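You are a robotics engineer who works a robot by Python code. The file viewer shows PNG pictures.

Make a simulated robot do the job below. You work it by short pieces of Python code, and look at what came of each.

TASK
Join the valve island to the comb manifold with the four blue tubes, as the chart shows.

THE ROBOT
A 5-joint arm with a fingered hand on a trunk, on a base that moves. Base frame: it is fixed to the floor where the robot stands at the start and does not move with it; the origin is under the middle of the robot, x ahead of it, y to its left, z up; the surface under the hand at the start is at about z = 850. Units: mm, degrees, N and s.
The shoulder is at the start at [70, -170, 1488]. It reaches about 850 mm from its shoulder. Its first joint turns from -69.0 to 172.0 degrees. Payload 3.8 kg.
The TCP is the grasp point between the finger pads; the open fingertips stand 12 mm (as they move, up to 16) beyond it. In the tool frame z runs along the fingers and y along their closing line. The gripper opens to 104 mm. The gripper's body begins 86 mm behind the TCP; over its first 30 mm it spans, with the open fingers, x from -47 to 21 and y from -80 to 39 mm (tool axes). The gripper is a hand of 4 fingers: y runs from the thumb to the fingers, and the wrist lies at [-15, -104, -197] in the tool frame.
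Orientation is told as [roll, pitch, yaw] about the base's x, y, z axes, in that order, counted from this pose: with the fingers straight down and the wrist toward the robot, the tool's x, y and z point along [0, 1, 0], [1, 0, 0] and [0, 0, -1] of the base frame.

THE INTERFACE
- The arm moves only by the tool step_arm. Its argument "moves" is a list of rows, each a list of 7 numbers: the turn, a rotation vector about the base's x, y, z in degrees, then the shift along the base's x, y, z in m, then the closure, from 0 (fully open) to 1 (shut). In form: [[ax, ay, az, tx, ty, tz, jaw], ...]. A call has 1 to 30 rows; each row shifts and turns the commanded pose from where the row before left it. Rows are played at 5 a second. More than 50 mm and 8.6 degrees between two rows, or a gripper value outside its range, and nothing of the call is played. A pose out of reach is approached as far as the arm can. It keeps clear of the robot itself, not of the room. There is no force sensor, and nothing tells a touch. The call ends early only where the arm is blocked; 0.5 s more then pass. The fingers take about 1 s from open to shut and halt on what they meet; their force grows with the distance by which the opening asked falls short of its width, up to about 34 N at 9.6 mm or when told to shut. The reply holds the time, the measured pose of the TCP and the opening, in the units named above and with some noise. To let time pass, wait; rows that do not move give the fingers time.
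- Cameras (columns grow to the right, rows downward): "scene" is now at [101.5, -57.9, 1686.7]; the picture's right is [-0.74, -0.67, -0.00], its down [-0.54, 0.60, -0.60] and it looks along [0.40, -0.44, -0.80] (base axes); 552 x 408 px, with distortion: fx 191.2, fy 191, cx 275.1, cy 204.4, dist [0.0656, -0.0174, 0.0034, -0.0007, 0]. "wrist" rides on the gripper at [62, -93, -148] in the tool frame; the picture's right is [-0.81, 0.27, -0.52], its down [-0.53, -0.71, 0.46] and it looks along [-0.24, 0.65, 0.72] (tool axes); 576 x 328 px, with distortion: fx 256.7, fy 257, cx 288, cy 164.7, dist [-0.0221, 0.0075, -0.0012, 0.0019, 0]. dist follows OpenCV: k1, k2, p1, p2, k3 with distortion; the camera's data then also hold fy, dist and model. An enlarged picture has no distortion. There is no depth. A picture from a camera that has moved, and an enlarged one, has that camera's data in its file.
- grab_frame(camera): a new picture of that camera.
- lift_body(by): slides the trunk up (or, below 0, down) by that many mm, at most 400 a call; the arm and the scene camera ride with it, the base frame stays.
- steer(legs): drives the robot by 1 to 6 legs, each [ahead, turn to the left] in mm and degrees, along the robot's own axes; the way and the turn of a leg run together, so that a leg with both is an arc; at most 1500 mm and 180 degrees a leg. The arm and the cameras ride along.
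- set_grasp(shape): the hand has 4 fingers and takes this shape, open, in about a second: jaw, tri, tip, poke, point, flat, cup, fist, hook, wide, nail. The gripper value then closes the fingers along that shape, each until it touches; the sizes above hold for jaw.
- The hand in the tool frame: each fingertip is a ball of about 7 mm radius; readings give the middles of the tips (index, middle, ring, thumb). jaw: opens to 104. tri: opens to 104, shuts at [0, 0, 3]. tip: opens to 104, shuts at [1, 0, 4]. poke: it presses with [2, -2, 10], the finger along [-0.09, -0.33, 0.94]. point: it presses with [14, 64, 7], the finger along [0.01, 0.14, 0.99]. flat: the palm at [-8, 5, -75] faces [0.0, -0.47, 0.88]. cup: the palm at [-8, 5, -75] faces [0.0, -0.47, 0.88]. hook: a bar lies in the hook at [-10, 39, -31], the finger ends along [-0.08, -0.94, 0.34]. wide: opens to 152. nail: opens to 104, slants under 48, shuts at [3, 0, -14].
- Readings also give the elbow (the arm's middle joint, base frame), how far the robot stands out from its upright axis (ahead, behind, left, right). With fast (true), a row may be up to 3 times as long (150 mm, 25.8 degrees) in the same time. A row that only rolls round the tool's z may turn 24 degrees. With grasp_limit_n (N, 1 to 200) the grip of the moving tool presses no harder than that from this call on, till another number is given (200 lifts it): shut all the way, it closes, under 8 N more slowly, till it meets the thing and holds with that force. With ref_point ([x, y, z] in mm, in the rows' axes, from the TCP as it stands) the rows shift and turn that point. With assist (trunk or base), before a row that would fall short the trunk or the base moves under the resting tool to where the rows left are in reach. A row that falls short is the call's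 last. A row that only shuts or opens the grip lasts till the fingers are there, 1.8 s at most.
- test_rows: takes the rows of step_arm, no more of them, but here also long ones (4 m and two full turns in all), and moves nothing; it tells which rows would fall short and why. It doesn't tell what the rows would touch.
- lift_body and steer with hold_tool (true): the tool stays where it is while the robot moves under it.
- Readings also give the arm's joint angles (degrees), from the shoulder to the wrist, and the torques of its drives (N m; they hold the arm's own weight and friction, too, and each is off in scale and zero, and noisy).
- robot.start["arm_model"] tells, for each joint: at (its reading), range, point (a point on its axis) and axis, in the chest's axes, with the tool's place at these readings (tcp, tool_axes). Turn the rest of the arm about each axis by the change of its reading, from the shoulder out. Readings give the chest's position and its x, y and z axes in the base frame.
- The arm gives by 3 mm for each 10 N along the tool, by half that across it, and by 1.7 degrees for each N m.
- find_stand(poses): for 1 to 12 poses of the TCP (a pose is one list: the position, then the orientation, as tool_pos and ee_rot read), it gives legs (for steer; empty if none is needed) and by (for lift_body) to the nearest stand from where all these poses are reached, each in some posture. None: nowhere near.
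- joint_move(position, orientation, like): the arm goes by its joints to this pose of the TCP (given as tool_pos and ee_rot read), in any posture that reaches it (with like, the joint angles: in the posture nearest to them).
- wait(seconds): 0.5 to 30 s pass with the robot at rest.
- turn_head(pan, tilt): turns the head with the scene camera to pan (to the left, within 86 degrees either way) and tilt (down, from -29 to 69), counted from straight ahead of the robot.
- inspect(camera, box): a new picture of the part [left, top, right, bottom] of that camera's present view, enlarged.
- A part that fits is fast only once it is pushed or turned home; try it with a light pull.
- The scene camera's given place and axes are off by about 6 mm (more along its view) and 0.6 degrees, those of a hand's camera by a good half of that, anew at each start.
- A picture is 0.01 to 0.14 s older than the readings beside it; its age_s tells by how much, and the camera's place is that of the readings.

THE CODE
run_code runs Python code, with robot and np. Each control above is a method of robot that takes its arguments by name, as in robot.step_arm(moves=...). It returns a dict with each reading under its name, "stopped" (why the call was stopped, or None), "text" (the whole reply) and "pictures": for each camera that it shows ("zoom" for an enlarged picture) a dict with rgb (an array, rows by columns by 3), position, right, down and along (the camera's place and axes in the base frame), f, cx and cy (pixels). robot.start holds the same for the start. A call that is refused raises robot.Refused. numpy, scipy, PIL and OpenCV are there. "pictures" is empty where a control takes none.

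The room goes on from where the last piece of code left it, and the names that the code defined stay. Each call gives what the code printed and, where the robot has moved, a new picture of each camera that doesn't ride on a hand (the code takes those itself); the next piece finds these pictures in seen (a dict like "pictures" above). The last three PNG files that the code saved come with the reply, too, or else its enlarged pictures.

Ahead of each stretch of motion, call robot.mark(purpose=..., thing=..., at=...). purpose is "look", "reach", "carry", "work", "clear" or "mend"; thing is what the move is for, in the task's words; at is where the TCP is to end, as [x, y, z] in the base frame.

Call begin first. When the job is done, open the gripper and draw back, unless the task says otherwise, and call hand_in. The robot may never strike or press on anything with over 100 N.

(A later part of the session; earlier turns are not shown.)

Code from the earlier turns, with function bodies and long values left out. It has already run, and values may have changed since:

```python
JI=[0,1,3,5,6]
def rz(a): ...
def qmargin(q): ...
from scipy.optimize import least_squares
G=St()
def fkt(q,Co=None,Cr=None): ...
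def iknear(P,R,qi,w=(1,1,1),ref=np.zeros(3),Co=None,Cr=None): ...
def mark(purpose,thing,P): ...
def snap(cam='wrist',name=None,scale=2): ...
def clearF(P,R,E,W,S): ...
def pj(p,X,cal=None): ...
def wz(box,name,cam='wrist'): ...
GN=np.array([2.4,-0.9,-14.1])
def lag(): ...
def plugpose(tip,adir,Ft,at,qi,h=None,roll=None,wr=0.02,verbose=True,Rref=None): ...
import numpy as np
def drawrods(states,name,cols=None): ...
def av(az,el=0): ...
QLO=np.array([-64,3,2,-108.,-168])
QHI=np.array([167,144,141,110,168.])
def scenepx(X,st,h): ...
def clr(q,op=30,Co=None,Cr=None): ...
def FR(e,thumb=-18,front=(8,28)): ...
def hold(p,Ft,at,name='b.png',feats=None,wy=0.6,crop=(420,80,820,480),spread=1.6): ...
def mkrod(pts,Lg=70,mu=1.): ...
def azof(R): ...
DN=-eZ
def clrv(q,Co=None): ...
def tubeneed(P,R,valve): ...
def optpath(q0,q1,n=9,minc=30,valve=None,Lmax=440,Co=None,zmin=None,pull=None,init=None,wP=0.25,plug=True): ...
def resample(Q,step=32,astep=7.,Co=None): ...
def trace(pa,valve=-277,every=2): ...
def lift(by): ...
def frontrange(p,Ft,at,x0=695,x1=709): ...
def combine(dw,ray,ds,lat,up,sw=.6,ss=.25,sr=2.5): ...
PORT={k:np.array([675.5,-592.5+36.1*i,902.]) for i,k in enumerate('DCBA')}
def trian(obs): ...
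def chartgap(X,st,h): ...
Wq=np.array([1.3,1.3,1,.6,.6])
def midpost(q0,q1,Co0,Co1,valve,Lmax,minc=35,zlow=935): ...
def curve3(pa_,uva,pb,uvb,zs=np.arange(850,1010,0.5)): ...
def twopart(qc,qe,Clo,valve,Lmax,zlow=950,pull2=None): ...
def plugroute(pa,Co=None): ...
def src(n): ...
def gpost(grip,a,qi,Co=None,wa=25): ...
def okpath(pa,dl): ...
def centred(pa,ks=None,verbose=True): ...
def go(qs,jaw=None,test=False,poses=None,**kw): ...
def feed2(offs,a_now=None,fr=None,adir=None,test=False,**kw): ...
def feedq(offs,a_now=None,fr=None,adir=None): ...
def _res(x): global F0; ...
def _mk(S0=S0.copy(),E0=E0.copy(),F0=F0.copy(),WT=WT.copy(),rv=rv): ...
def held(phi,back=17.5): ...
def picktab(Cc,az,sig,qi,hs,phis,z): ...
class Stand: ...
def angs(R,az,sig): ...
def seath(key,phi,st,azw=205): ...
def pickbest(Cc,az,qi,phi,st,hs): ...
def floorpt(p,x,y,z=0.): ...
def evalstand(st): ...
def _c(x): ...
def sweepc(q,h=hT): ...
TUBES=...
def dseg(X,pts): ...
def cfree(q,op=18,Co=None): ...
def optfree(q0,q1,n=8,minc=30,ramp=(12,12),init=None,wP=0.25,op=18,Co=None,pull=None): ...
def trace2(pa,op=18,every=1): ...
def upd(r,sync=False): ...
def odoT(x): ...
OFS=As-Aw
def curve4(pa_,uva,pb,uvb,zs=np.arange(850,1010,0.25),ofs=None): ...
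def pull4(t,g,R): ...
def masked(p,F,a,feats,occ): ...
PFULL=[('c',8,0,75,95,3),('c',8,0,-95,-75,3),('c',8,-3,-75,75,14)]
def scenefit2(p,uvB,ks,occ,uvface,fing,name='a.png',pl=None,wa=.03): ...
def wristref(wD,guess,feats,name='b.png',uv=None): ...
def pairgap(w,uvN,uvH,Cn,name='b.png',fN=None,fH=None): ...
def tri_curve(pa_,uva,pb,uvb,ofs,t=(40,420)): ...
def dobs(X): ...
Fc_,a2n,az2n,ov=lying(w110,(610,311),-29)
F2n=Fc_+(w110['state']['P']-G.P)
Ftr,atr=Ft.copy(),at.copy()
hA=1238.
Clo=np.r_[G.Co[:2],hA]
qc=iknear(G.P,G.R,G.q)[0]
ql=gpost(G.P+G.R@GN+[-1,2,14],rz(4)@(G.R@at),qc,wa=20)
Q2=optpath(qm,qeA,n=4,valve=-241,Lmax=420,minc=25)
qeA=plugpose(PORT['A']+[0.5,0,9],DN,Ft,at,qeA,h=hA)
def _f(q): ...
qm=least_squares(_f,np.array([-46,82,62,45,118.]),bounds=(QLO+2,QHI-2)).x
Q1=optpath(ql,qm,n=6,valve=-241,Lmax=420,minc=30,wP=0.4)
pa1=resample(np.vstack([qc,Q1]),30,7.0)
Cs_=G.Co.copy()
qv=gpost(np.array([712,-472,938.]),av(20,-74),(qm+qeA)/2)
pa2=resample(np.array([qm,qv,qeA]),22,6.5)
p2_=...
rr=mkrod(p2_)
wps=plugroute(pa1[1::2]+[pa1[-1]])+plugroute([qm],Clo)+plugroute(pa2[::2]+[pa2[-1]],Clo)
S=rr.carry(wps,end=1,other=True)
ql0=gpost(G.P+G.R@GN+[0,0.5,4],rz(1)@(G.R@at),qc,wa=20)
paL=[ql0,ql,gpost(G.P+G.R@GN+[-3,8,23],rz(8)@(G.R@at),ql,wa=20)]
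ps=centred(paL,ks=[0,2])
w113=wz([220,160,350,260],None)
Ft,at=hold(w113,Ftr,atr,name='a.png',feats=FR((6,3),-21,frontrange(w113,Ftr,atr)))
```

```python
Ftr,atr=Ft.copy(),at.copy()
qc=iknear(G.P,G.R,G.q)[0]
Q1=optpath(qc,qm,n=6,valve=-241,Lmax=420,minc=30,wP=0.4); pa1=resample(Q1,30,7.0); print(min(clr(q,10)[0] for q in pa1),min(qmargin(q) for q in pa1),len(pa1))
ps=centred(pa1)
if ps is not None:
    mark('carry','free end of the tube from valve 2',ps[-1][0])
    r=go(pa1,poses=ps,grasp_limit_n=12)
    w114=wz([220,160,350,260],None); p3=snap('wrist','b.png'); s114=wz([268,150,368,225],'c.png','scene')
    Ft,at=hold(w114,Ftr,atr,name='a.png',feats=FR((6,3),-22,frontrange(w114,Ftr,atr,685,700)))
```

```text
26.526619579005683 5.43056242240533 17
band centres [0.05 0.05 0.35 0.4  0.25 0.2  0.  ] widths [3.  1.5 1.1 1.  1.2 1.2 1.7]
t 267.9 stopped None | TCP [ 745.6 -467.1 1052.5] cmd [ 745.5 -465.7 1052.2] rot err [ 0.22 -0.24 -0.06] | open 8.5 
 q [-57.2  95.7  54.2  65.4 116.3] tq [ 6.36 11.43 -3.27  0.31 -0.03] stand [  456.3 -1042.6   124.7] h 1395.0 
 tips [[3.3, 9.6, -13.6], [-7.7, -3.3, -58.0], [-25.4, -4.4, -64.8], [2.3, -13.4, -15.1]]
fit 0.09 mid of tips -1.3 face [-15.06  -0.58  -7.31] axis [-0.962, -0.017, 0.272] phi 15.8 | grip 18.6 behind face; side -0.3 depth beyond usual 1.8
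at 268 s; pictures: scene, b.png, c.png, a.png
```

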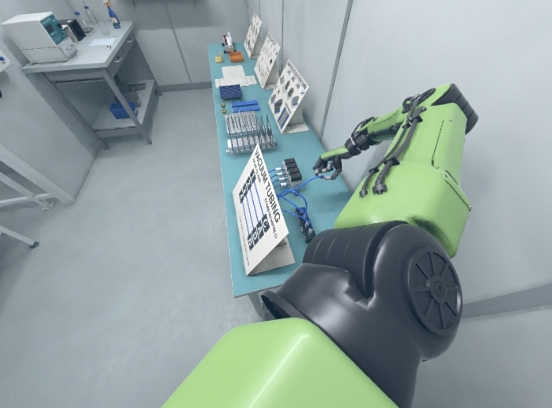

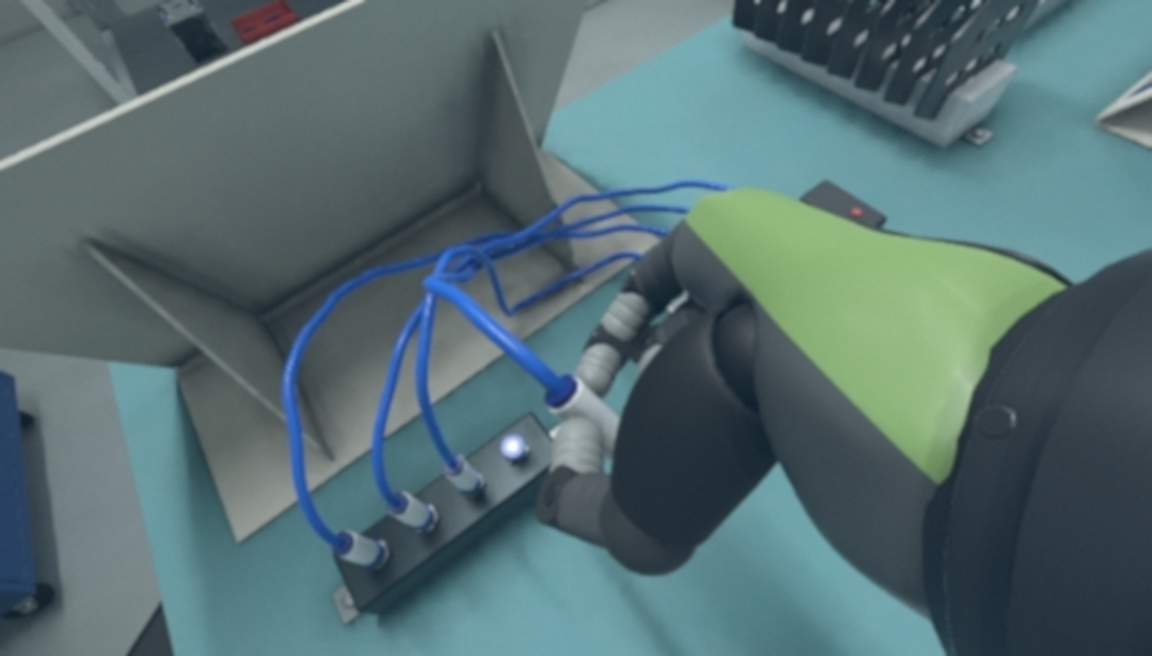

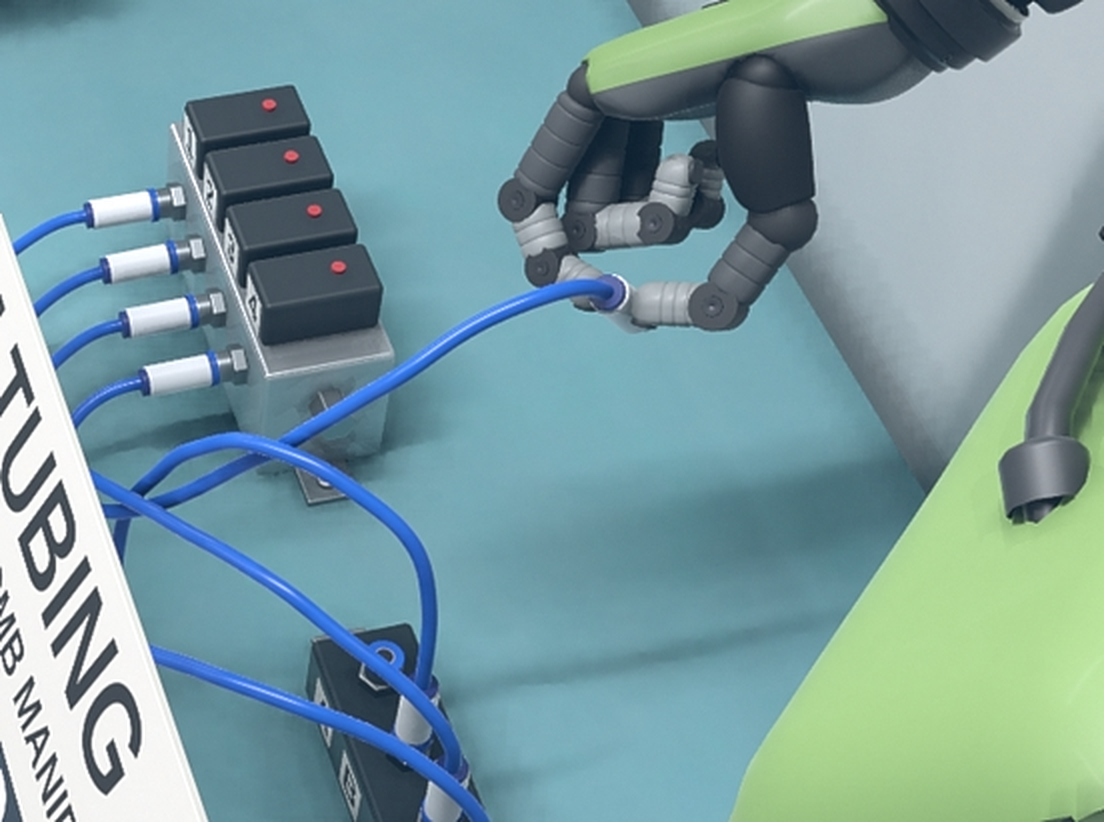

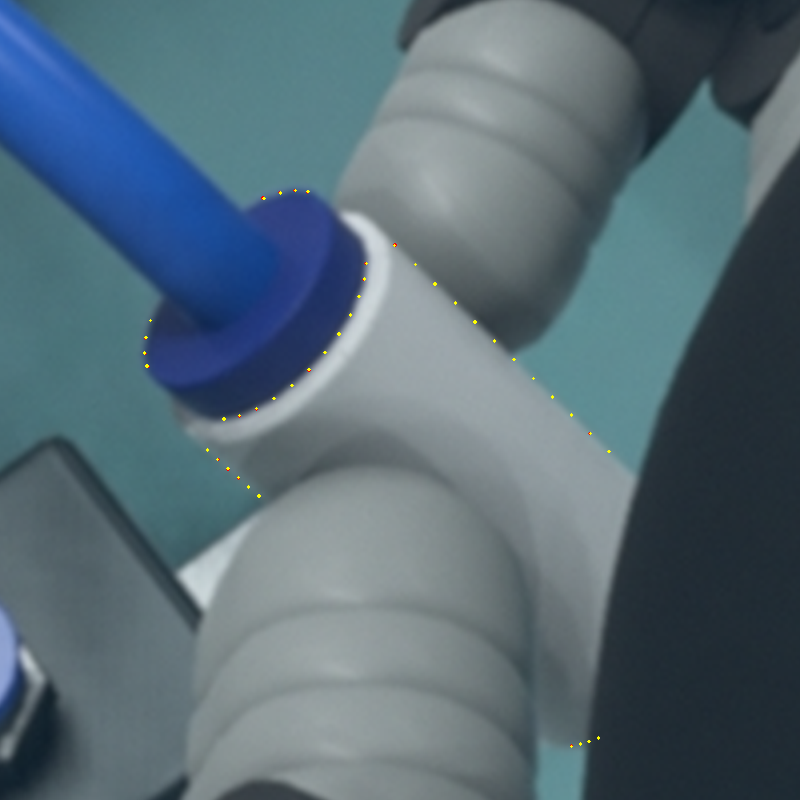

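```python
wP=wz([215,195,295,255],'a.png'); wP['rs']=1.; print(pj(wP,np.array([PORT['A'],PORT['B']+[0,0,31]])))
TUBES[2]=np.array([(676,-520,930),(678,-515,945),(678,-507,964),(672,-492,985),(660,-470,998),(645,-445,995),(625,-425,970),(600,-410,920)])
for h in (1215,1225,1235):
    q=plugpose(PORT['A']+[0,0,-13.5],DN,Ft,at,qeA,h=h,verbose=False); Co=np.r_[G.Co[:2],h]; P,R,E,W,S=fkt(q,Co); dd=clearF(P,R,E,W,S)
    print(h,q.round(0),round(azof(R)),[(i,int(dd[i].argmin()),int(dd[i].min())) for i in range(len(dd)) if dd[i].min()<25])
    c,cp,P,R=clrv(G.q,Co); print('   mid pose lowered',c.round(0),cp.round(0),(P+R@(Ft+at*13.5)).round(0))
```

```text
[[589.48 310.33]
 [257.39 415.55]]
1215 [-32.  73.  58.  77. 135.] 206 [(16, 6, 18), (18, 6, 24), (20, 7, 8), (22, 7, 24), (26, 6, 10)]
   mid pose lowered [125. 111. 386.  26.  28.  63.  39.  61. 156.] [297. 156. 435. 182.  -1. 110.  48.  64. 168.] [ 769. -453.  857.]
1225 [-32.  72.  58.  75. 135.] 204 [(16, 6, 19), (18, 6, 24), (20, 7, 7), (22, 7, 24), (26, 6, 10)]
   mid pose lowered [130. 111. 386.  26.  38.  63.  39.  61. 156.] [292. 156. 435. 182.   9. 110.  48.  64. 168.] [ 769. -453.  867.]
1235 [-32.  70.  58.  73. 134.] 202 [(16, 6, 19), (20, 7, 6), (22, 7, 24), (26, 6, 10)]
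   mid pose lowered [136. 112. 386.  26.  48.  65.  41.  61. 156.] [287. 156. 435. 182.  19. 110.  50.  64. 168.] [ 769. -453.  877.]
at 268 s; pictures: a.png
```

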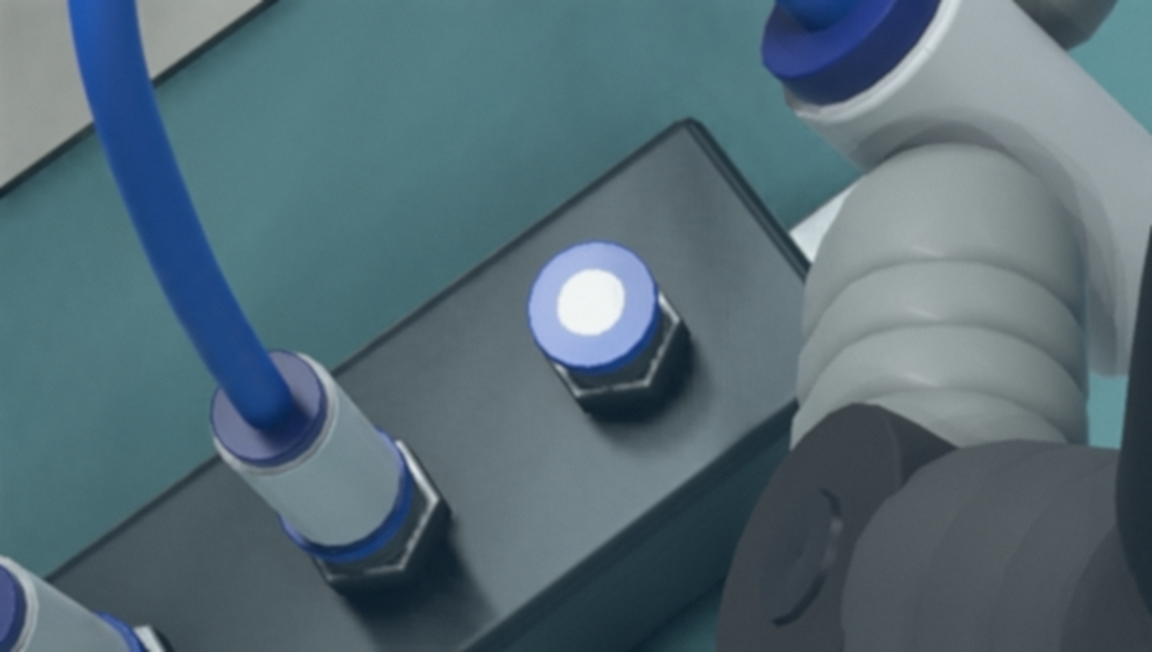

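```python
mark('carry','free end of the tube from valve 2',G.P+[0,0,-167])
r=lift(-167)
w115=wz([220,160,350,260],None); pW3=snap('wrist','b.png'); s115=wz([268,140,368,215],'c.png','scene')
Ft,at=hold(w115,Ft,at,name='a.png',feats=FR((6,3),-22,frontrange(w115,Ft,at,692,708)))
```

```text
resync [-0.1  -1.87  1.14]
t 270.3 stopped None | TCP [ 745.8 -466.2  886.6] cmd [ 745.4 -467.5  886.4] rot err [ 0.24 -0.1   0.02] | open 8.5 
 q [-57.1  95.8  53.8  66.1 116.5] tq [ 5.4  11.47 -3.76  0.35 -0.06] stand [  457.1 -1043.7   124.7] h 1228.0 
 tips [[3.3, 9.6, -13.6], [-7.7, -3.3, -58.0], [-25.4, -4.4, -64.8], [2.3, -13.4, -15.1]]
fit 0.07 mid of tips -1.3 face [-14.78  -0.26  -6.35] axis [-0.949, -0.004, 0.317] phi 18.5 | grip 18.7 behind face; side -0.2 depth beyond usual 1.9
at 270 s; pictures: scene, b.png, c.png, a.png
```

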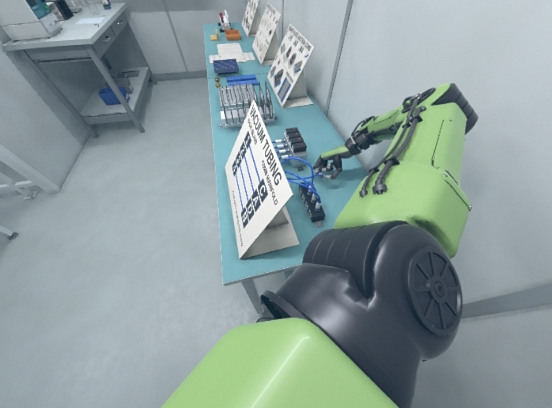

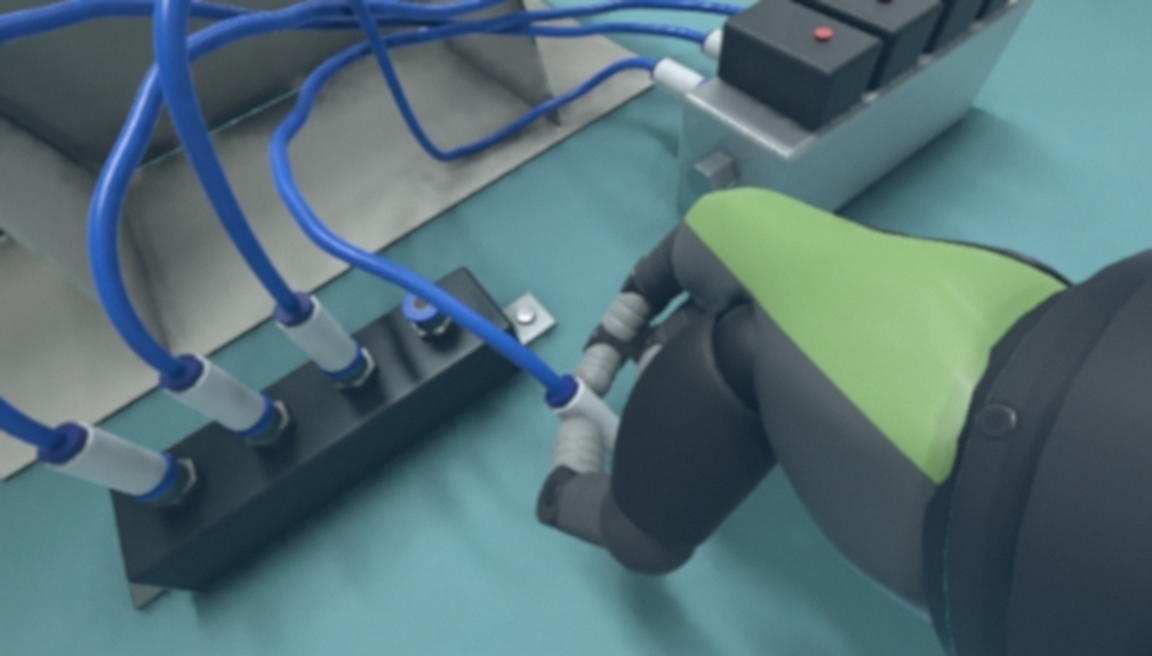

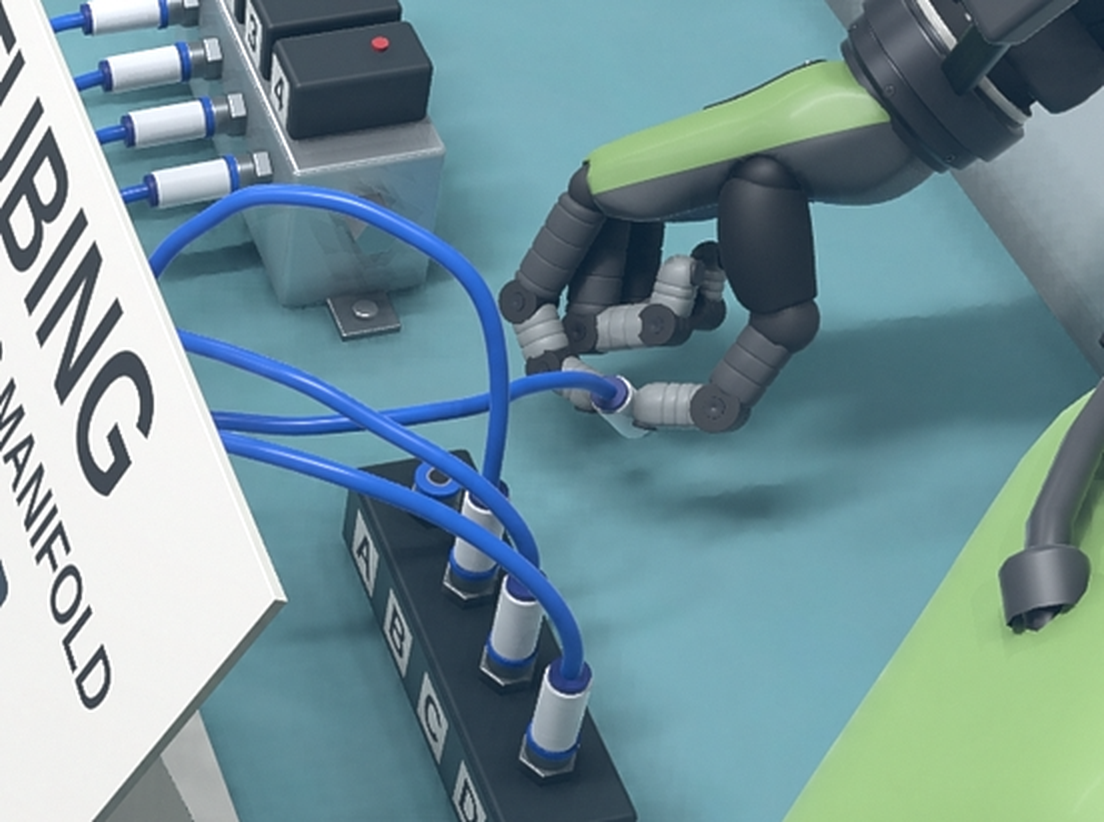

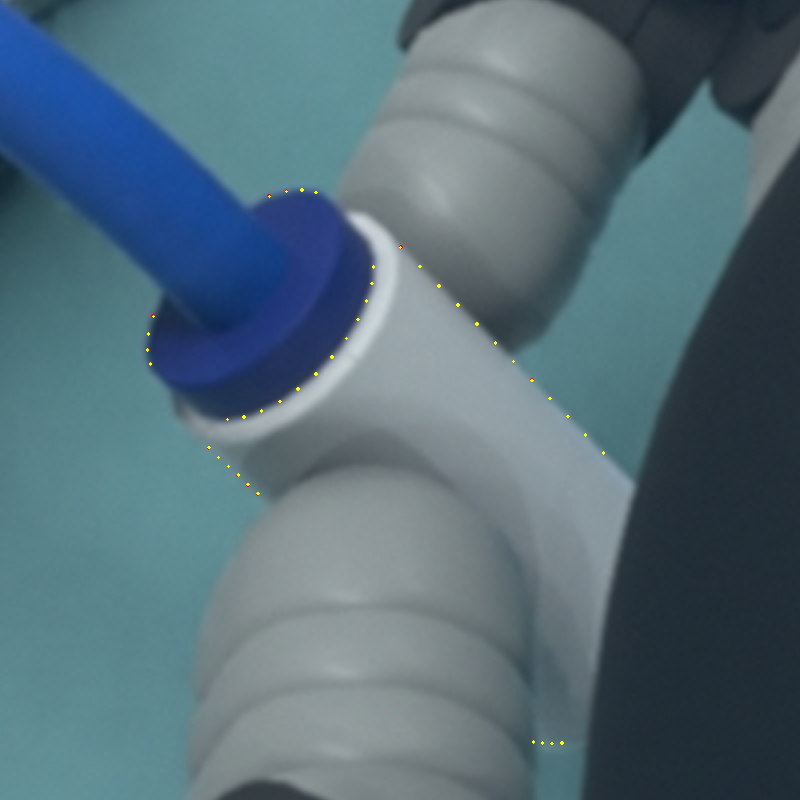

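```python
tri_curve(pW3,[(285,295),(240,230),(200,150),(178,80),(170,10)],s115,[(490,485),(497,420),(495,350),(480,290),(440,248),(380,215),(310,193),(250,196),(200,225),(160,262)],OFS)
qc=iknear(G.P,G.R,G.q)[0]; Acmd=np.array([675.8,-485.0,902.])
qeA=plugpose(Acmd+[0,0,12],DN,Ft,at,qeA)
qv=gpost(np.array([712,-473,941.]),av(20,-74),(qc+qeA)/2)
pa2=resample(np.array([qc,qv,qeA]),22,6.5); trace(pa2,-241,1); print([clrv(q)[1].min().round(0) for q in pa2]); print([(fkt(q)[0]+fkt(q)[1]@(Ft+at*13.5)).round(0).tolist() for q in pa2])
ps2=centred(pa2)
```

```text
(285, 295) [([677.0, -515.0, 937.0], np.float64(0.2))]
(240, 230) [([676.0, -512.0, 963.0], np.float64(1.2))]
(200, 150) [([674.0, -506.0, 984.0], np.float64(2.1))]
(178, 80) [([670.0, -500.0, 997.0], np.float64(2.8))]
(170, 10) [([663.0, -493.0, 1006.0], np.float64(3.6))]
q [-34.4  76.9  58.7  78.1 134.6] miss 0.0 rel [ -0.2  71.5 149.6] clear [ 6.4 28.   7. ]
[ 747. -463.  902.] az 22 el -55 [-56.  95.  54.  67. 117.] W [ 893. -443. 1054.] [24. 11.  3.] 321
[ 739. -464.  912.] az 21 el -59 [-53.  93.  54.  70. 120.] W [ 896. -447. 1053.] [21. 11.  3.] 322
[ 729. -467.  924.] az 21 el -64 [-50.  91.  54.  72. 122.] W [ 899. -451. 1049.] [18. 11.  3.] 324
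[ 719. -470.  935.] az 20 el -70 [-46.  88.  55.  75. 125.] W [ 900. -456. 1043.] [17. 11.  3.] 327
[ 709. -474.  943.] az 20 el -76 [-43.  86.  56.  77. 128.] W [ 900. -462. 1032.] [17. 11.  3.] 330
[ 698. -479.  946.] az 20 el -82 [-39.  82.  57.  78. 131.] W [ 897. -470. 1017.] [20. 11.  3.] 332
[ 687. -482.  947.] az 19 el -86 [-36.  79.  58.  78. 133.] W [ 891. -477. 1001.] [14. 28.  7.] 332
[ 680. -484.  946.] az 19 el -89 [-35.  78.  58.  78. 134.] W [ 887. -482.  991.] [ 9. 28.  7.] 331
[ 678. -485.  946.] az 21 el -90 [-34.  77.  59.  78. 135.] W [ 885. -483.  988.] [ 8. 28.  7.] 331
[ 678. -485.  946.] az 21 el -90 [-34.  77.  59.  78. 135.] W [ 885. -483.  988.] [ 8. 28.  7.] 331
[np.float64(17.0), np.float64(25.0), np.float64(36.0), np.float64(29.0), np.float64(23.0), np.float64(14.0), np.float64(5.0), np.float64(3.0), np.float64(3.0)]
[[763.0, -456.0, 875.0], [753.0, -459.0, 883.0], [740.0, -463.0, 894.0], [727.0, -467.0, 904.0], [714.0, -472.0, 911.0], [700.0, -477.0, 914.0], [687.0, -482.0, 914.0], [679.0, -484.0, 914.0], [676.0, -485.0, 914.0]]
band centres [ 0.   -0.35 -0.25 -0.4 ] widths [1.9 1.2 1.3 1.2]
at 270 s; pictures: scene
```

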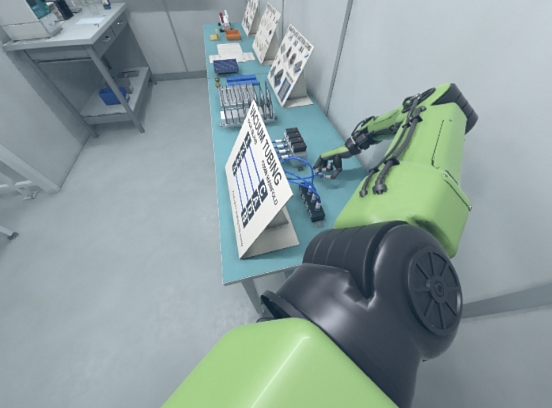

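```python
TUBES[2]=np.array([(676,-520,930),(676,-512,963),(674,-506,984),(670,-500,997),(663,-493,1006),(645,-470,1005),(620,-440,980),(595,-415,920)])
qv=gpost(np.array([709,-474,939.]),av(20,-69),(qc+qeA)/2)
pa2=resample(np.array([qc,qv,qeA]),22,6.5); print([(int(fkt(q)[3][0]),int(clrv(q)[0].min()),int(clrv(q)[1].min())) for q in pa2])
ps2=centred(pa2)
if ps2 is not None:
    mark('carry','free end of the tube from valve 2',ps2[-1][0])
    r=go(pa2,poses=ps2,grasp_limit_n=12)
    w116=wz([220,160,350,260],None); Ft,at=hold(w116,Ft,at,name='c.png',feats=FR((6,3),-22,frontrange(w116,Ft,at,692,708))); print(G.R@at)
    c=scenepx(PORT['A']+[0,-10,15],G.st,G.hfix); BX=[int(c[0])-23,int(c[1])-17,int(c[0])+23,int(c[1])+17]; print(BX)
    s116=wz(BX,'a.png','scene'); wD=wz([240,235,335,300],'b.png'); lag()
```

```text
[(890, 26, 17), (887, 29, 26), (885, 31, 30), (886, 30, 23), (889, 27, 18), (890, 26, 10), (888, 20, 3), (885, 15, 3), (884, 13, 2)]
band centres [-0.15 -0.3  -0.25 -0.35] widths [1.6 1.2 1.2 1.3]
t 272.5 stopped None | TCP [ 665.4 -489.4  938.4] cmd [ 666.2 -491.3  940.4] rot err [ 0.24 -0.24 -0.09] | open 8.0 
 q [-34.4  77.   58.6  77.7 134.3] tq [ 2.78 16.95 -0.49  0.34 -0.06] stand [  457.3 -1043.4   124.7] h 1228.0 
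 tips [[3.3, 10.3, -14.5], [-7.7, -3.3, -58.0], [-25.4, -4.4, -64.8], [2.3, -14.1, -14.9]]
fit 0.11 mid of tips -1.3 face [-15.31  -0.84  -6.49] axis [-0.955, -0.008, 0.296] phi 17.2 | grip 19.2 behind face; side -0.7 depth beyond usual 2.0
[ 0.02  0.01 -1.  ]
[287, 166, 333, 200]
actual-cmd [-0.49  2.63 -2.18] tip heights [946.1 945.1]
at 273 s; pictures: scene, c.png, a.png, b.png
```

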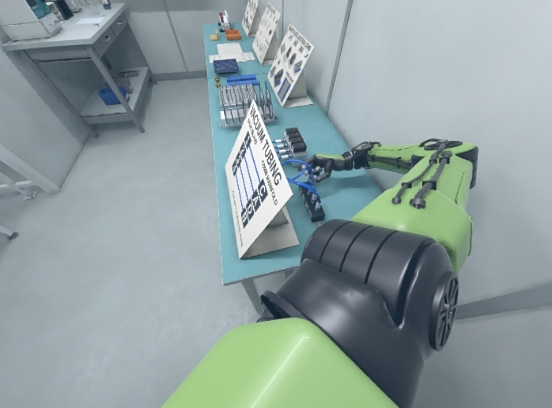

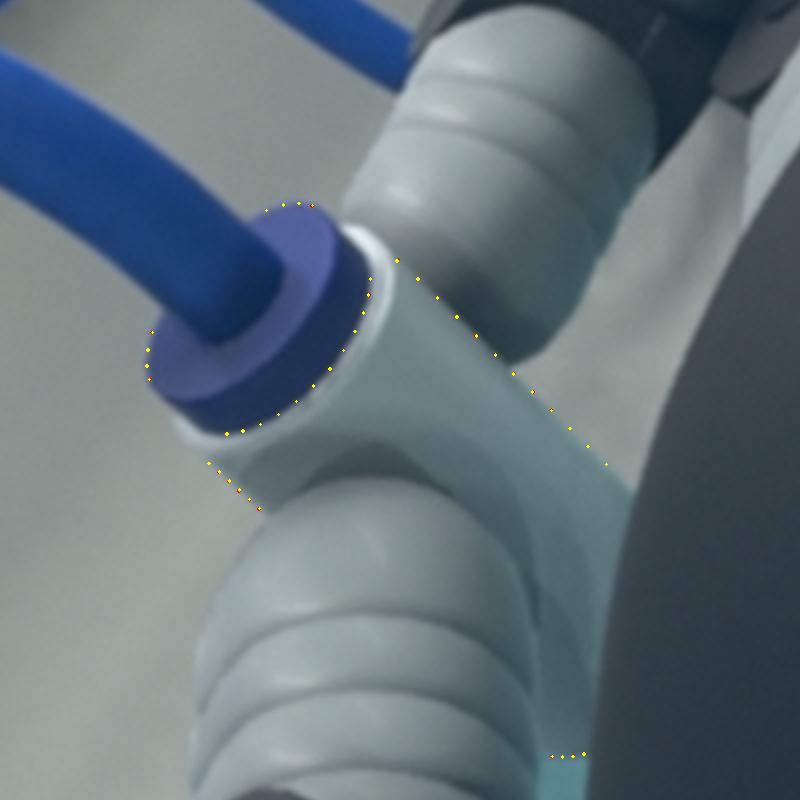

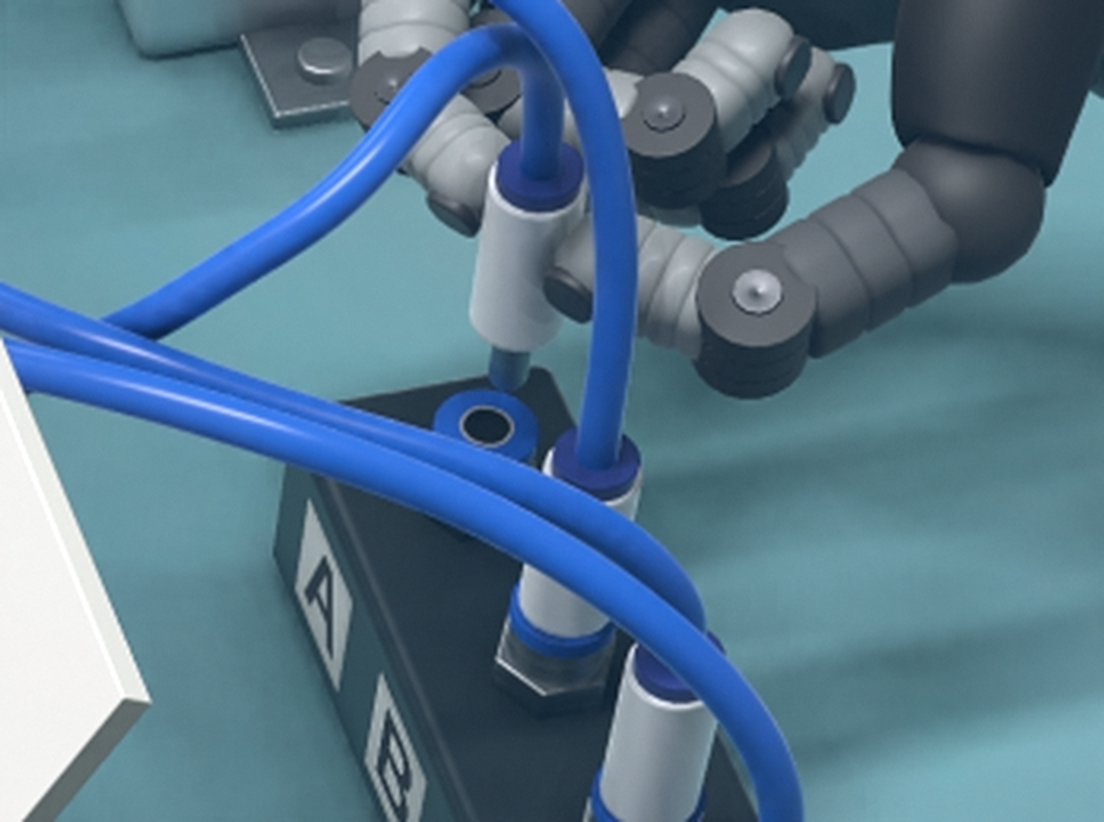

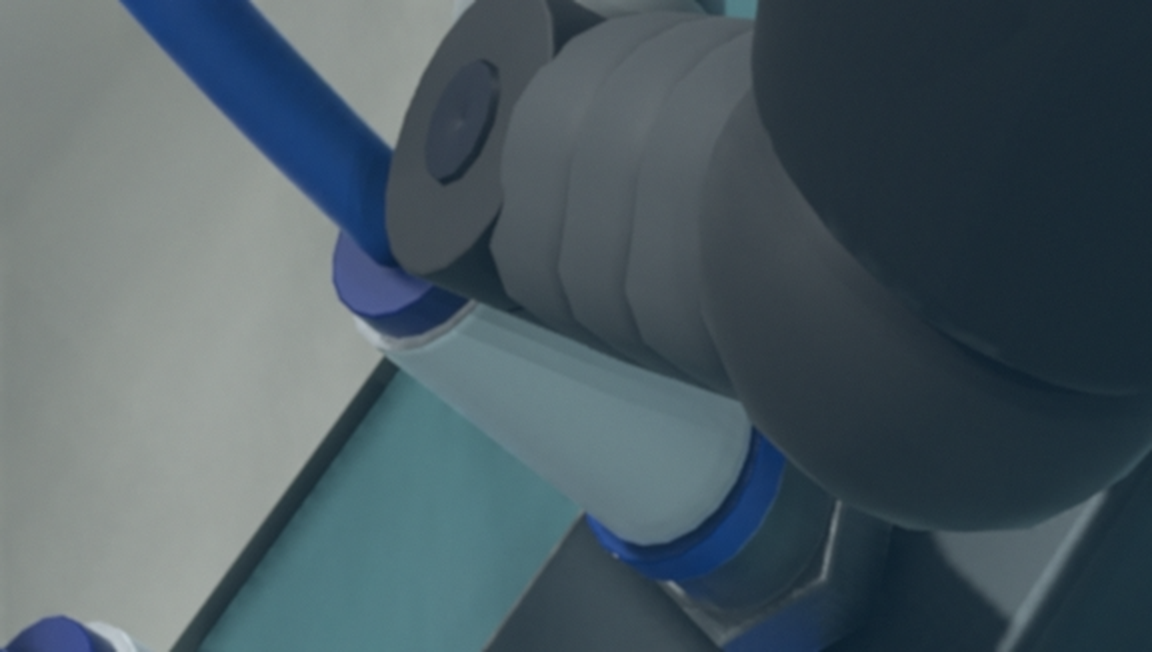

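```python
OCC=[([(0,305),(200,385),(400,445),(520,490),(620,545),(680,600)],32),([(0,365),(200,415),(400,480),(520,540),(640,615),(740,700),(780,800)],32),([(600,460),(615,300),(608,180),(575,70),(520,0)],28)]
ds,lat,up,Cs,aS=scenefit2(s116,(487,426),[(0,[('c',8,0,95,265,24),('c',4.3,0,0,345,24)]),(-1,PFULL)],OCC,(517,317),[([(570,255),(570,295),(700,290)],32),([(450,150),(470,200)],28),([(510,375),(508,385)],26)])
FC=[('s',7,-25,-2,1,10),('c',7,0,-30,70,12),('c',6,-28,5,70,8),('c',6,-31,15,70,6),('c',6,-31,90,130,4)]
dw,rayD=wristref(wD,PORT['B']+[0,1,0],FC,uv=(665,465))
d=combine(dw,rayD,ds,lat,up); print('by commanded pose',G.P+G.R@(Ft+at*13.5)-Acmd)
```

```text
scene: port [ 671.02 -484.63  904.  ] 0.18 | plug fit 0.05 axis [0.041, 0.022, -0.999] | tip-port across 1.53 up 7.95 lat [ 0.89 -0.45  0.  ] up [0.33 0.65 0.69]
neighbour [ 675.89 -518.62  901.7 ] [-0.01 -0.01 -1.  ] 0.21 dw [ 0.23 -1.04 10.62] axis [ 0.03  0.01 -1.  ]
offset [ 1.28 -0.86 11.74] residuals [ 0.1 -0.1 -0.6  0.  -0.1]
by commanded pose [ 0.67 -1.31 12.42]
at 273 s; pictures: a.png, b.png
```

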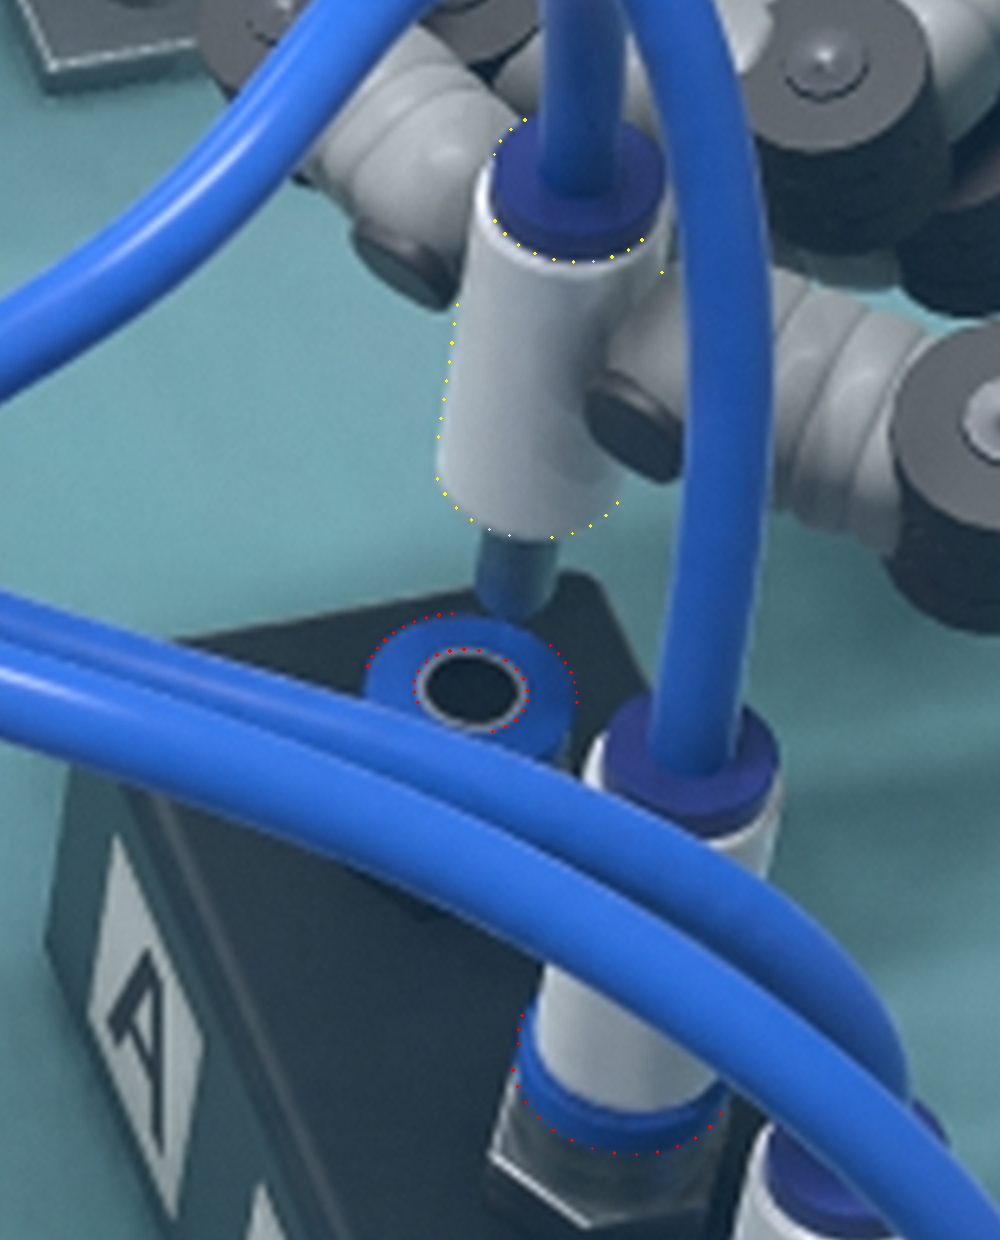

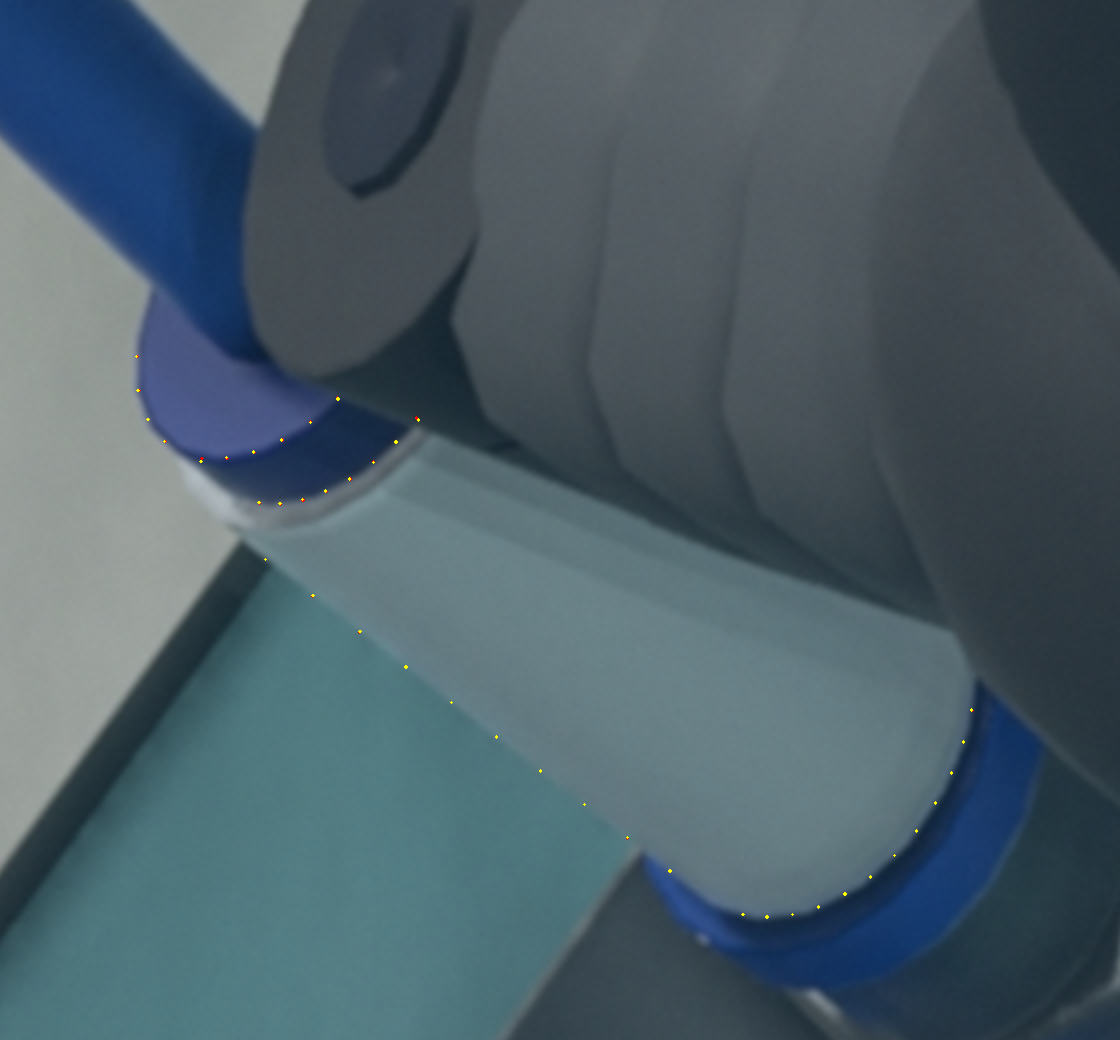

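```python
a_now=np.array([0.033,0.015,-1])
for q in feedq([-d+[0,0,3],-d+[0,0,-13.5],-d+[0,0,-19]],a_now=a_now):
    P,R,E,W,S=fkt(q); dd=clearF(P,R,E,W,S); print(q.round(1),round(azof(R)),[(i,int(dd[i].argmin()),int(dd[i].min())) for i in range(len(dd)) if dd[i].min()<20])
mark('carry','free end of the tube from valve 2',G.P-d+[0,0,3])
r=feed2([-d*[.5,.5,0]+[0,0,-3],-d*[.9,.9,0]+[0,0,-6.5],-d+[0,0,3]],a_now=a_now,fr=[.45,.85,1],grasp_limit_n=12)
w117=wz([220,160,350,260],None); Ft,at=hold(w117,Ft,at,name=None,feats=FR((6,3),-22,frontrange(w117,Ft,at,692,708))); print(G.R@at)
s117=wz(BX,'c.png','scene'); wD=wz([240,235,335,300],None); lag(); T0=np.array(G.r['joint torques'])[JI]
OCC[2]=([(600,460),(615,300),(608,180),(575,70),(520,0)],28)
ds,lat,up,Cs,aS=scenefit2(s117,(487,426),[(0,[('c',8,0,95,265,24),('c',4.3,0,0,345,24)]),(-1,PFULL)],OCC,(503,360),[([(560,300),(560,340),(700,335)],32),([(440,195),(460,245)],28),([(500,385),(492,415)],26)])
P,R=wD['state']['P'],wD['state']['R']
dw,rayD=wristref(wD,P+R@(Ft+at*13.5)+[0,-36.1,-3],FC)
d=combine(dw,rayD,ds,lat,up)
```

```text
[-33.   74.2  58.3  77.2 135.6] 208 [(20, 7, 9)]
[-32.8  71.9  58.6  74.3 134.7] 204 [(20, 7, 7), (26, 6, 11)]
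[-32.7  71.1  58.7  73.4 134.4] 203 [(16, 6, 17), (20, 7, 6), (26, 6, 7)]
t 273.4 stopped None | TCP [ 666.  -489.1  931.9] cmd [ 665.6 -489.5  932. ] rot err [-0.18 -0.42 -0.26] | open 8.0 
 q [-33.2  74.2  58.1  76.4 135.4] tq [ 2.82 17.68 -0.3   0.36  0.02] stand [  456.9 -1043.3   124.7] h 1228.0 
 tips [[3.3, 10.3, -14.5], [-7.7, -3.3, -58.0], [-25.4, -4.4, -64.8], [2.3, -14.1, -14.9]]
fit 0.08 mid of tips -1.3 face [-15.29  -0.82  -6.57] axis [-0.956, -0.005, 0.293] phi 17.0 | grip 19.1 behind face; side -0.7 depth beyond usual 2.0
[-0.01 -0.   -1.  ]
actual-cmd [ 0.88  2.25 -0.27] tip heights [939.2 938.2]
scene: port [ 671.28 -481.88  904.  ] 0.6 | plug fit 0.07 axis [0.012, -0.003, -1.0] | tip-port across 2.56 up 0.40 lat [ 0.89 -0.45  0.  ] up [0.32 0.65 0.69]
neighbour [ 676.09 -518.41  902.73] [-0.   -0.01 -1.  ] 0.21 dw [ 0.28 -0.87  2.79] axis [-0. -0. -1.]
offset [ 1.48 -2.24  2.3 ] residuals [-1.6  2.6 -0.2 -0.9  0.8]
at 273 s; pictures: scene, c.png, a.png, b.png
```

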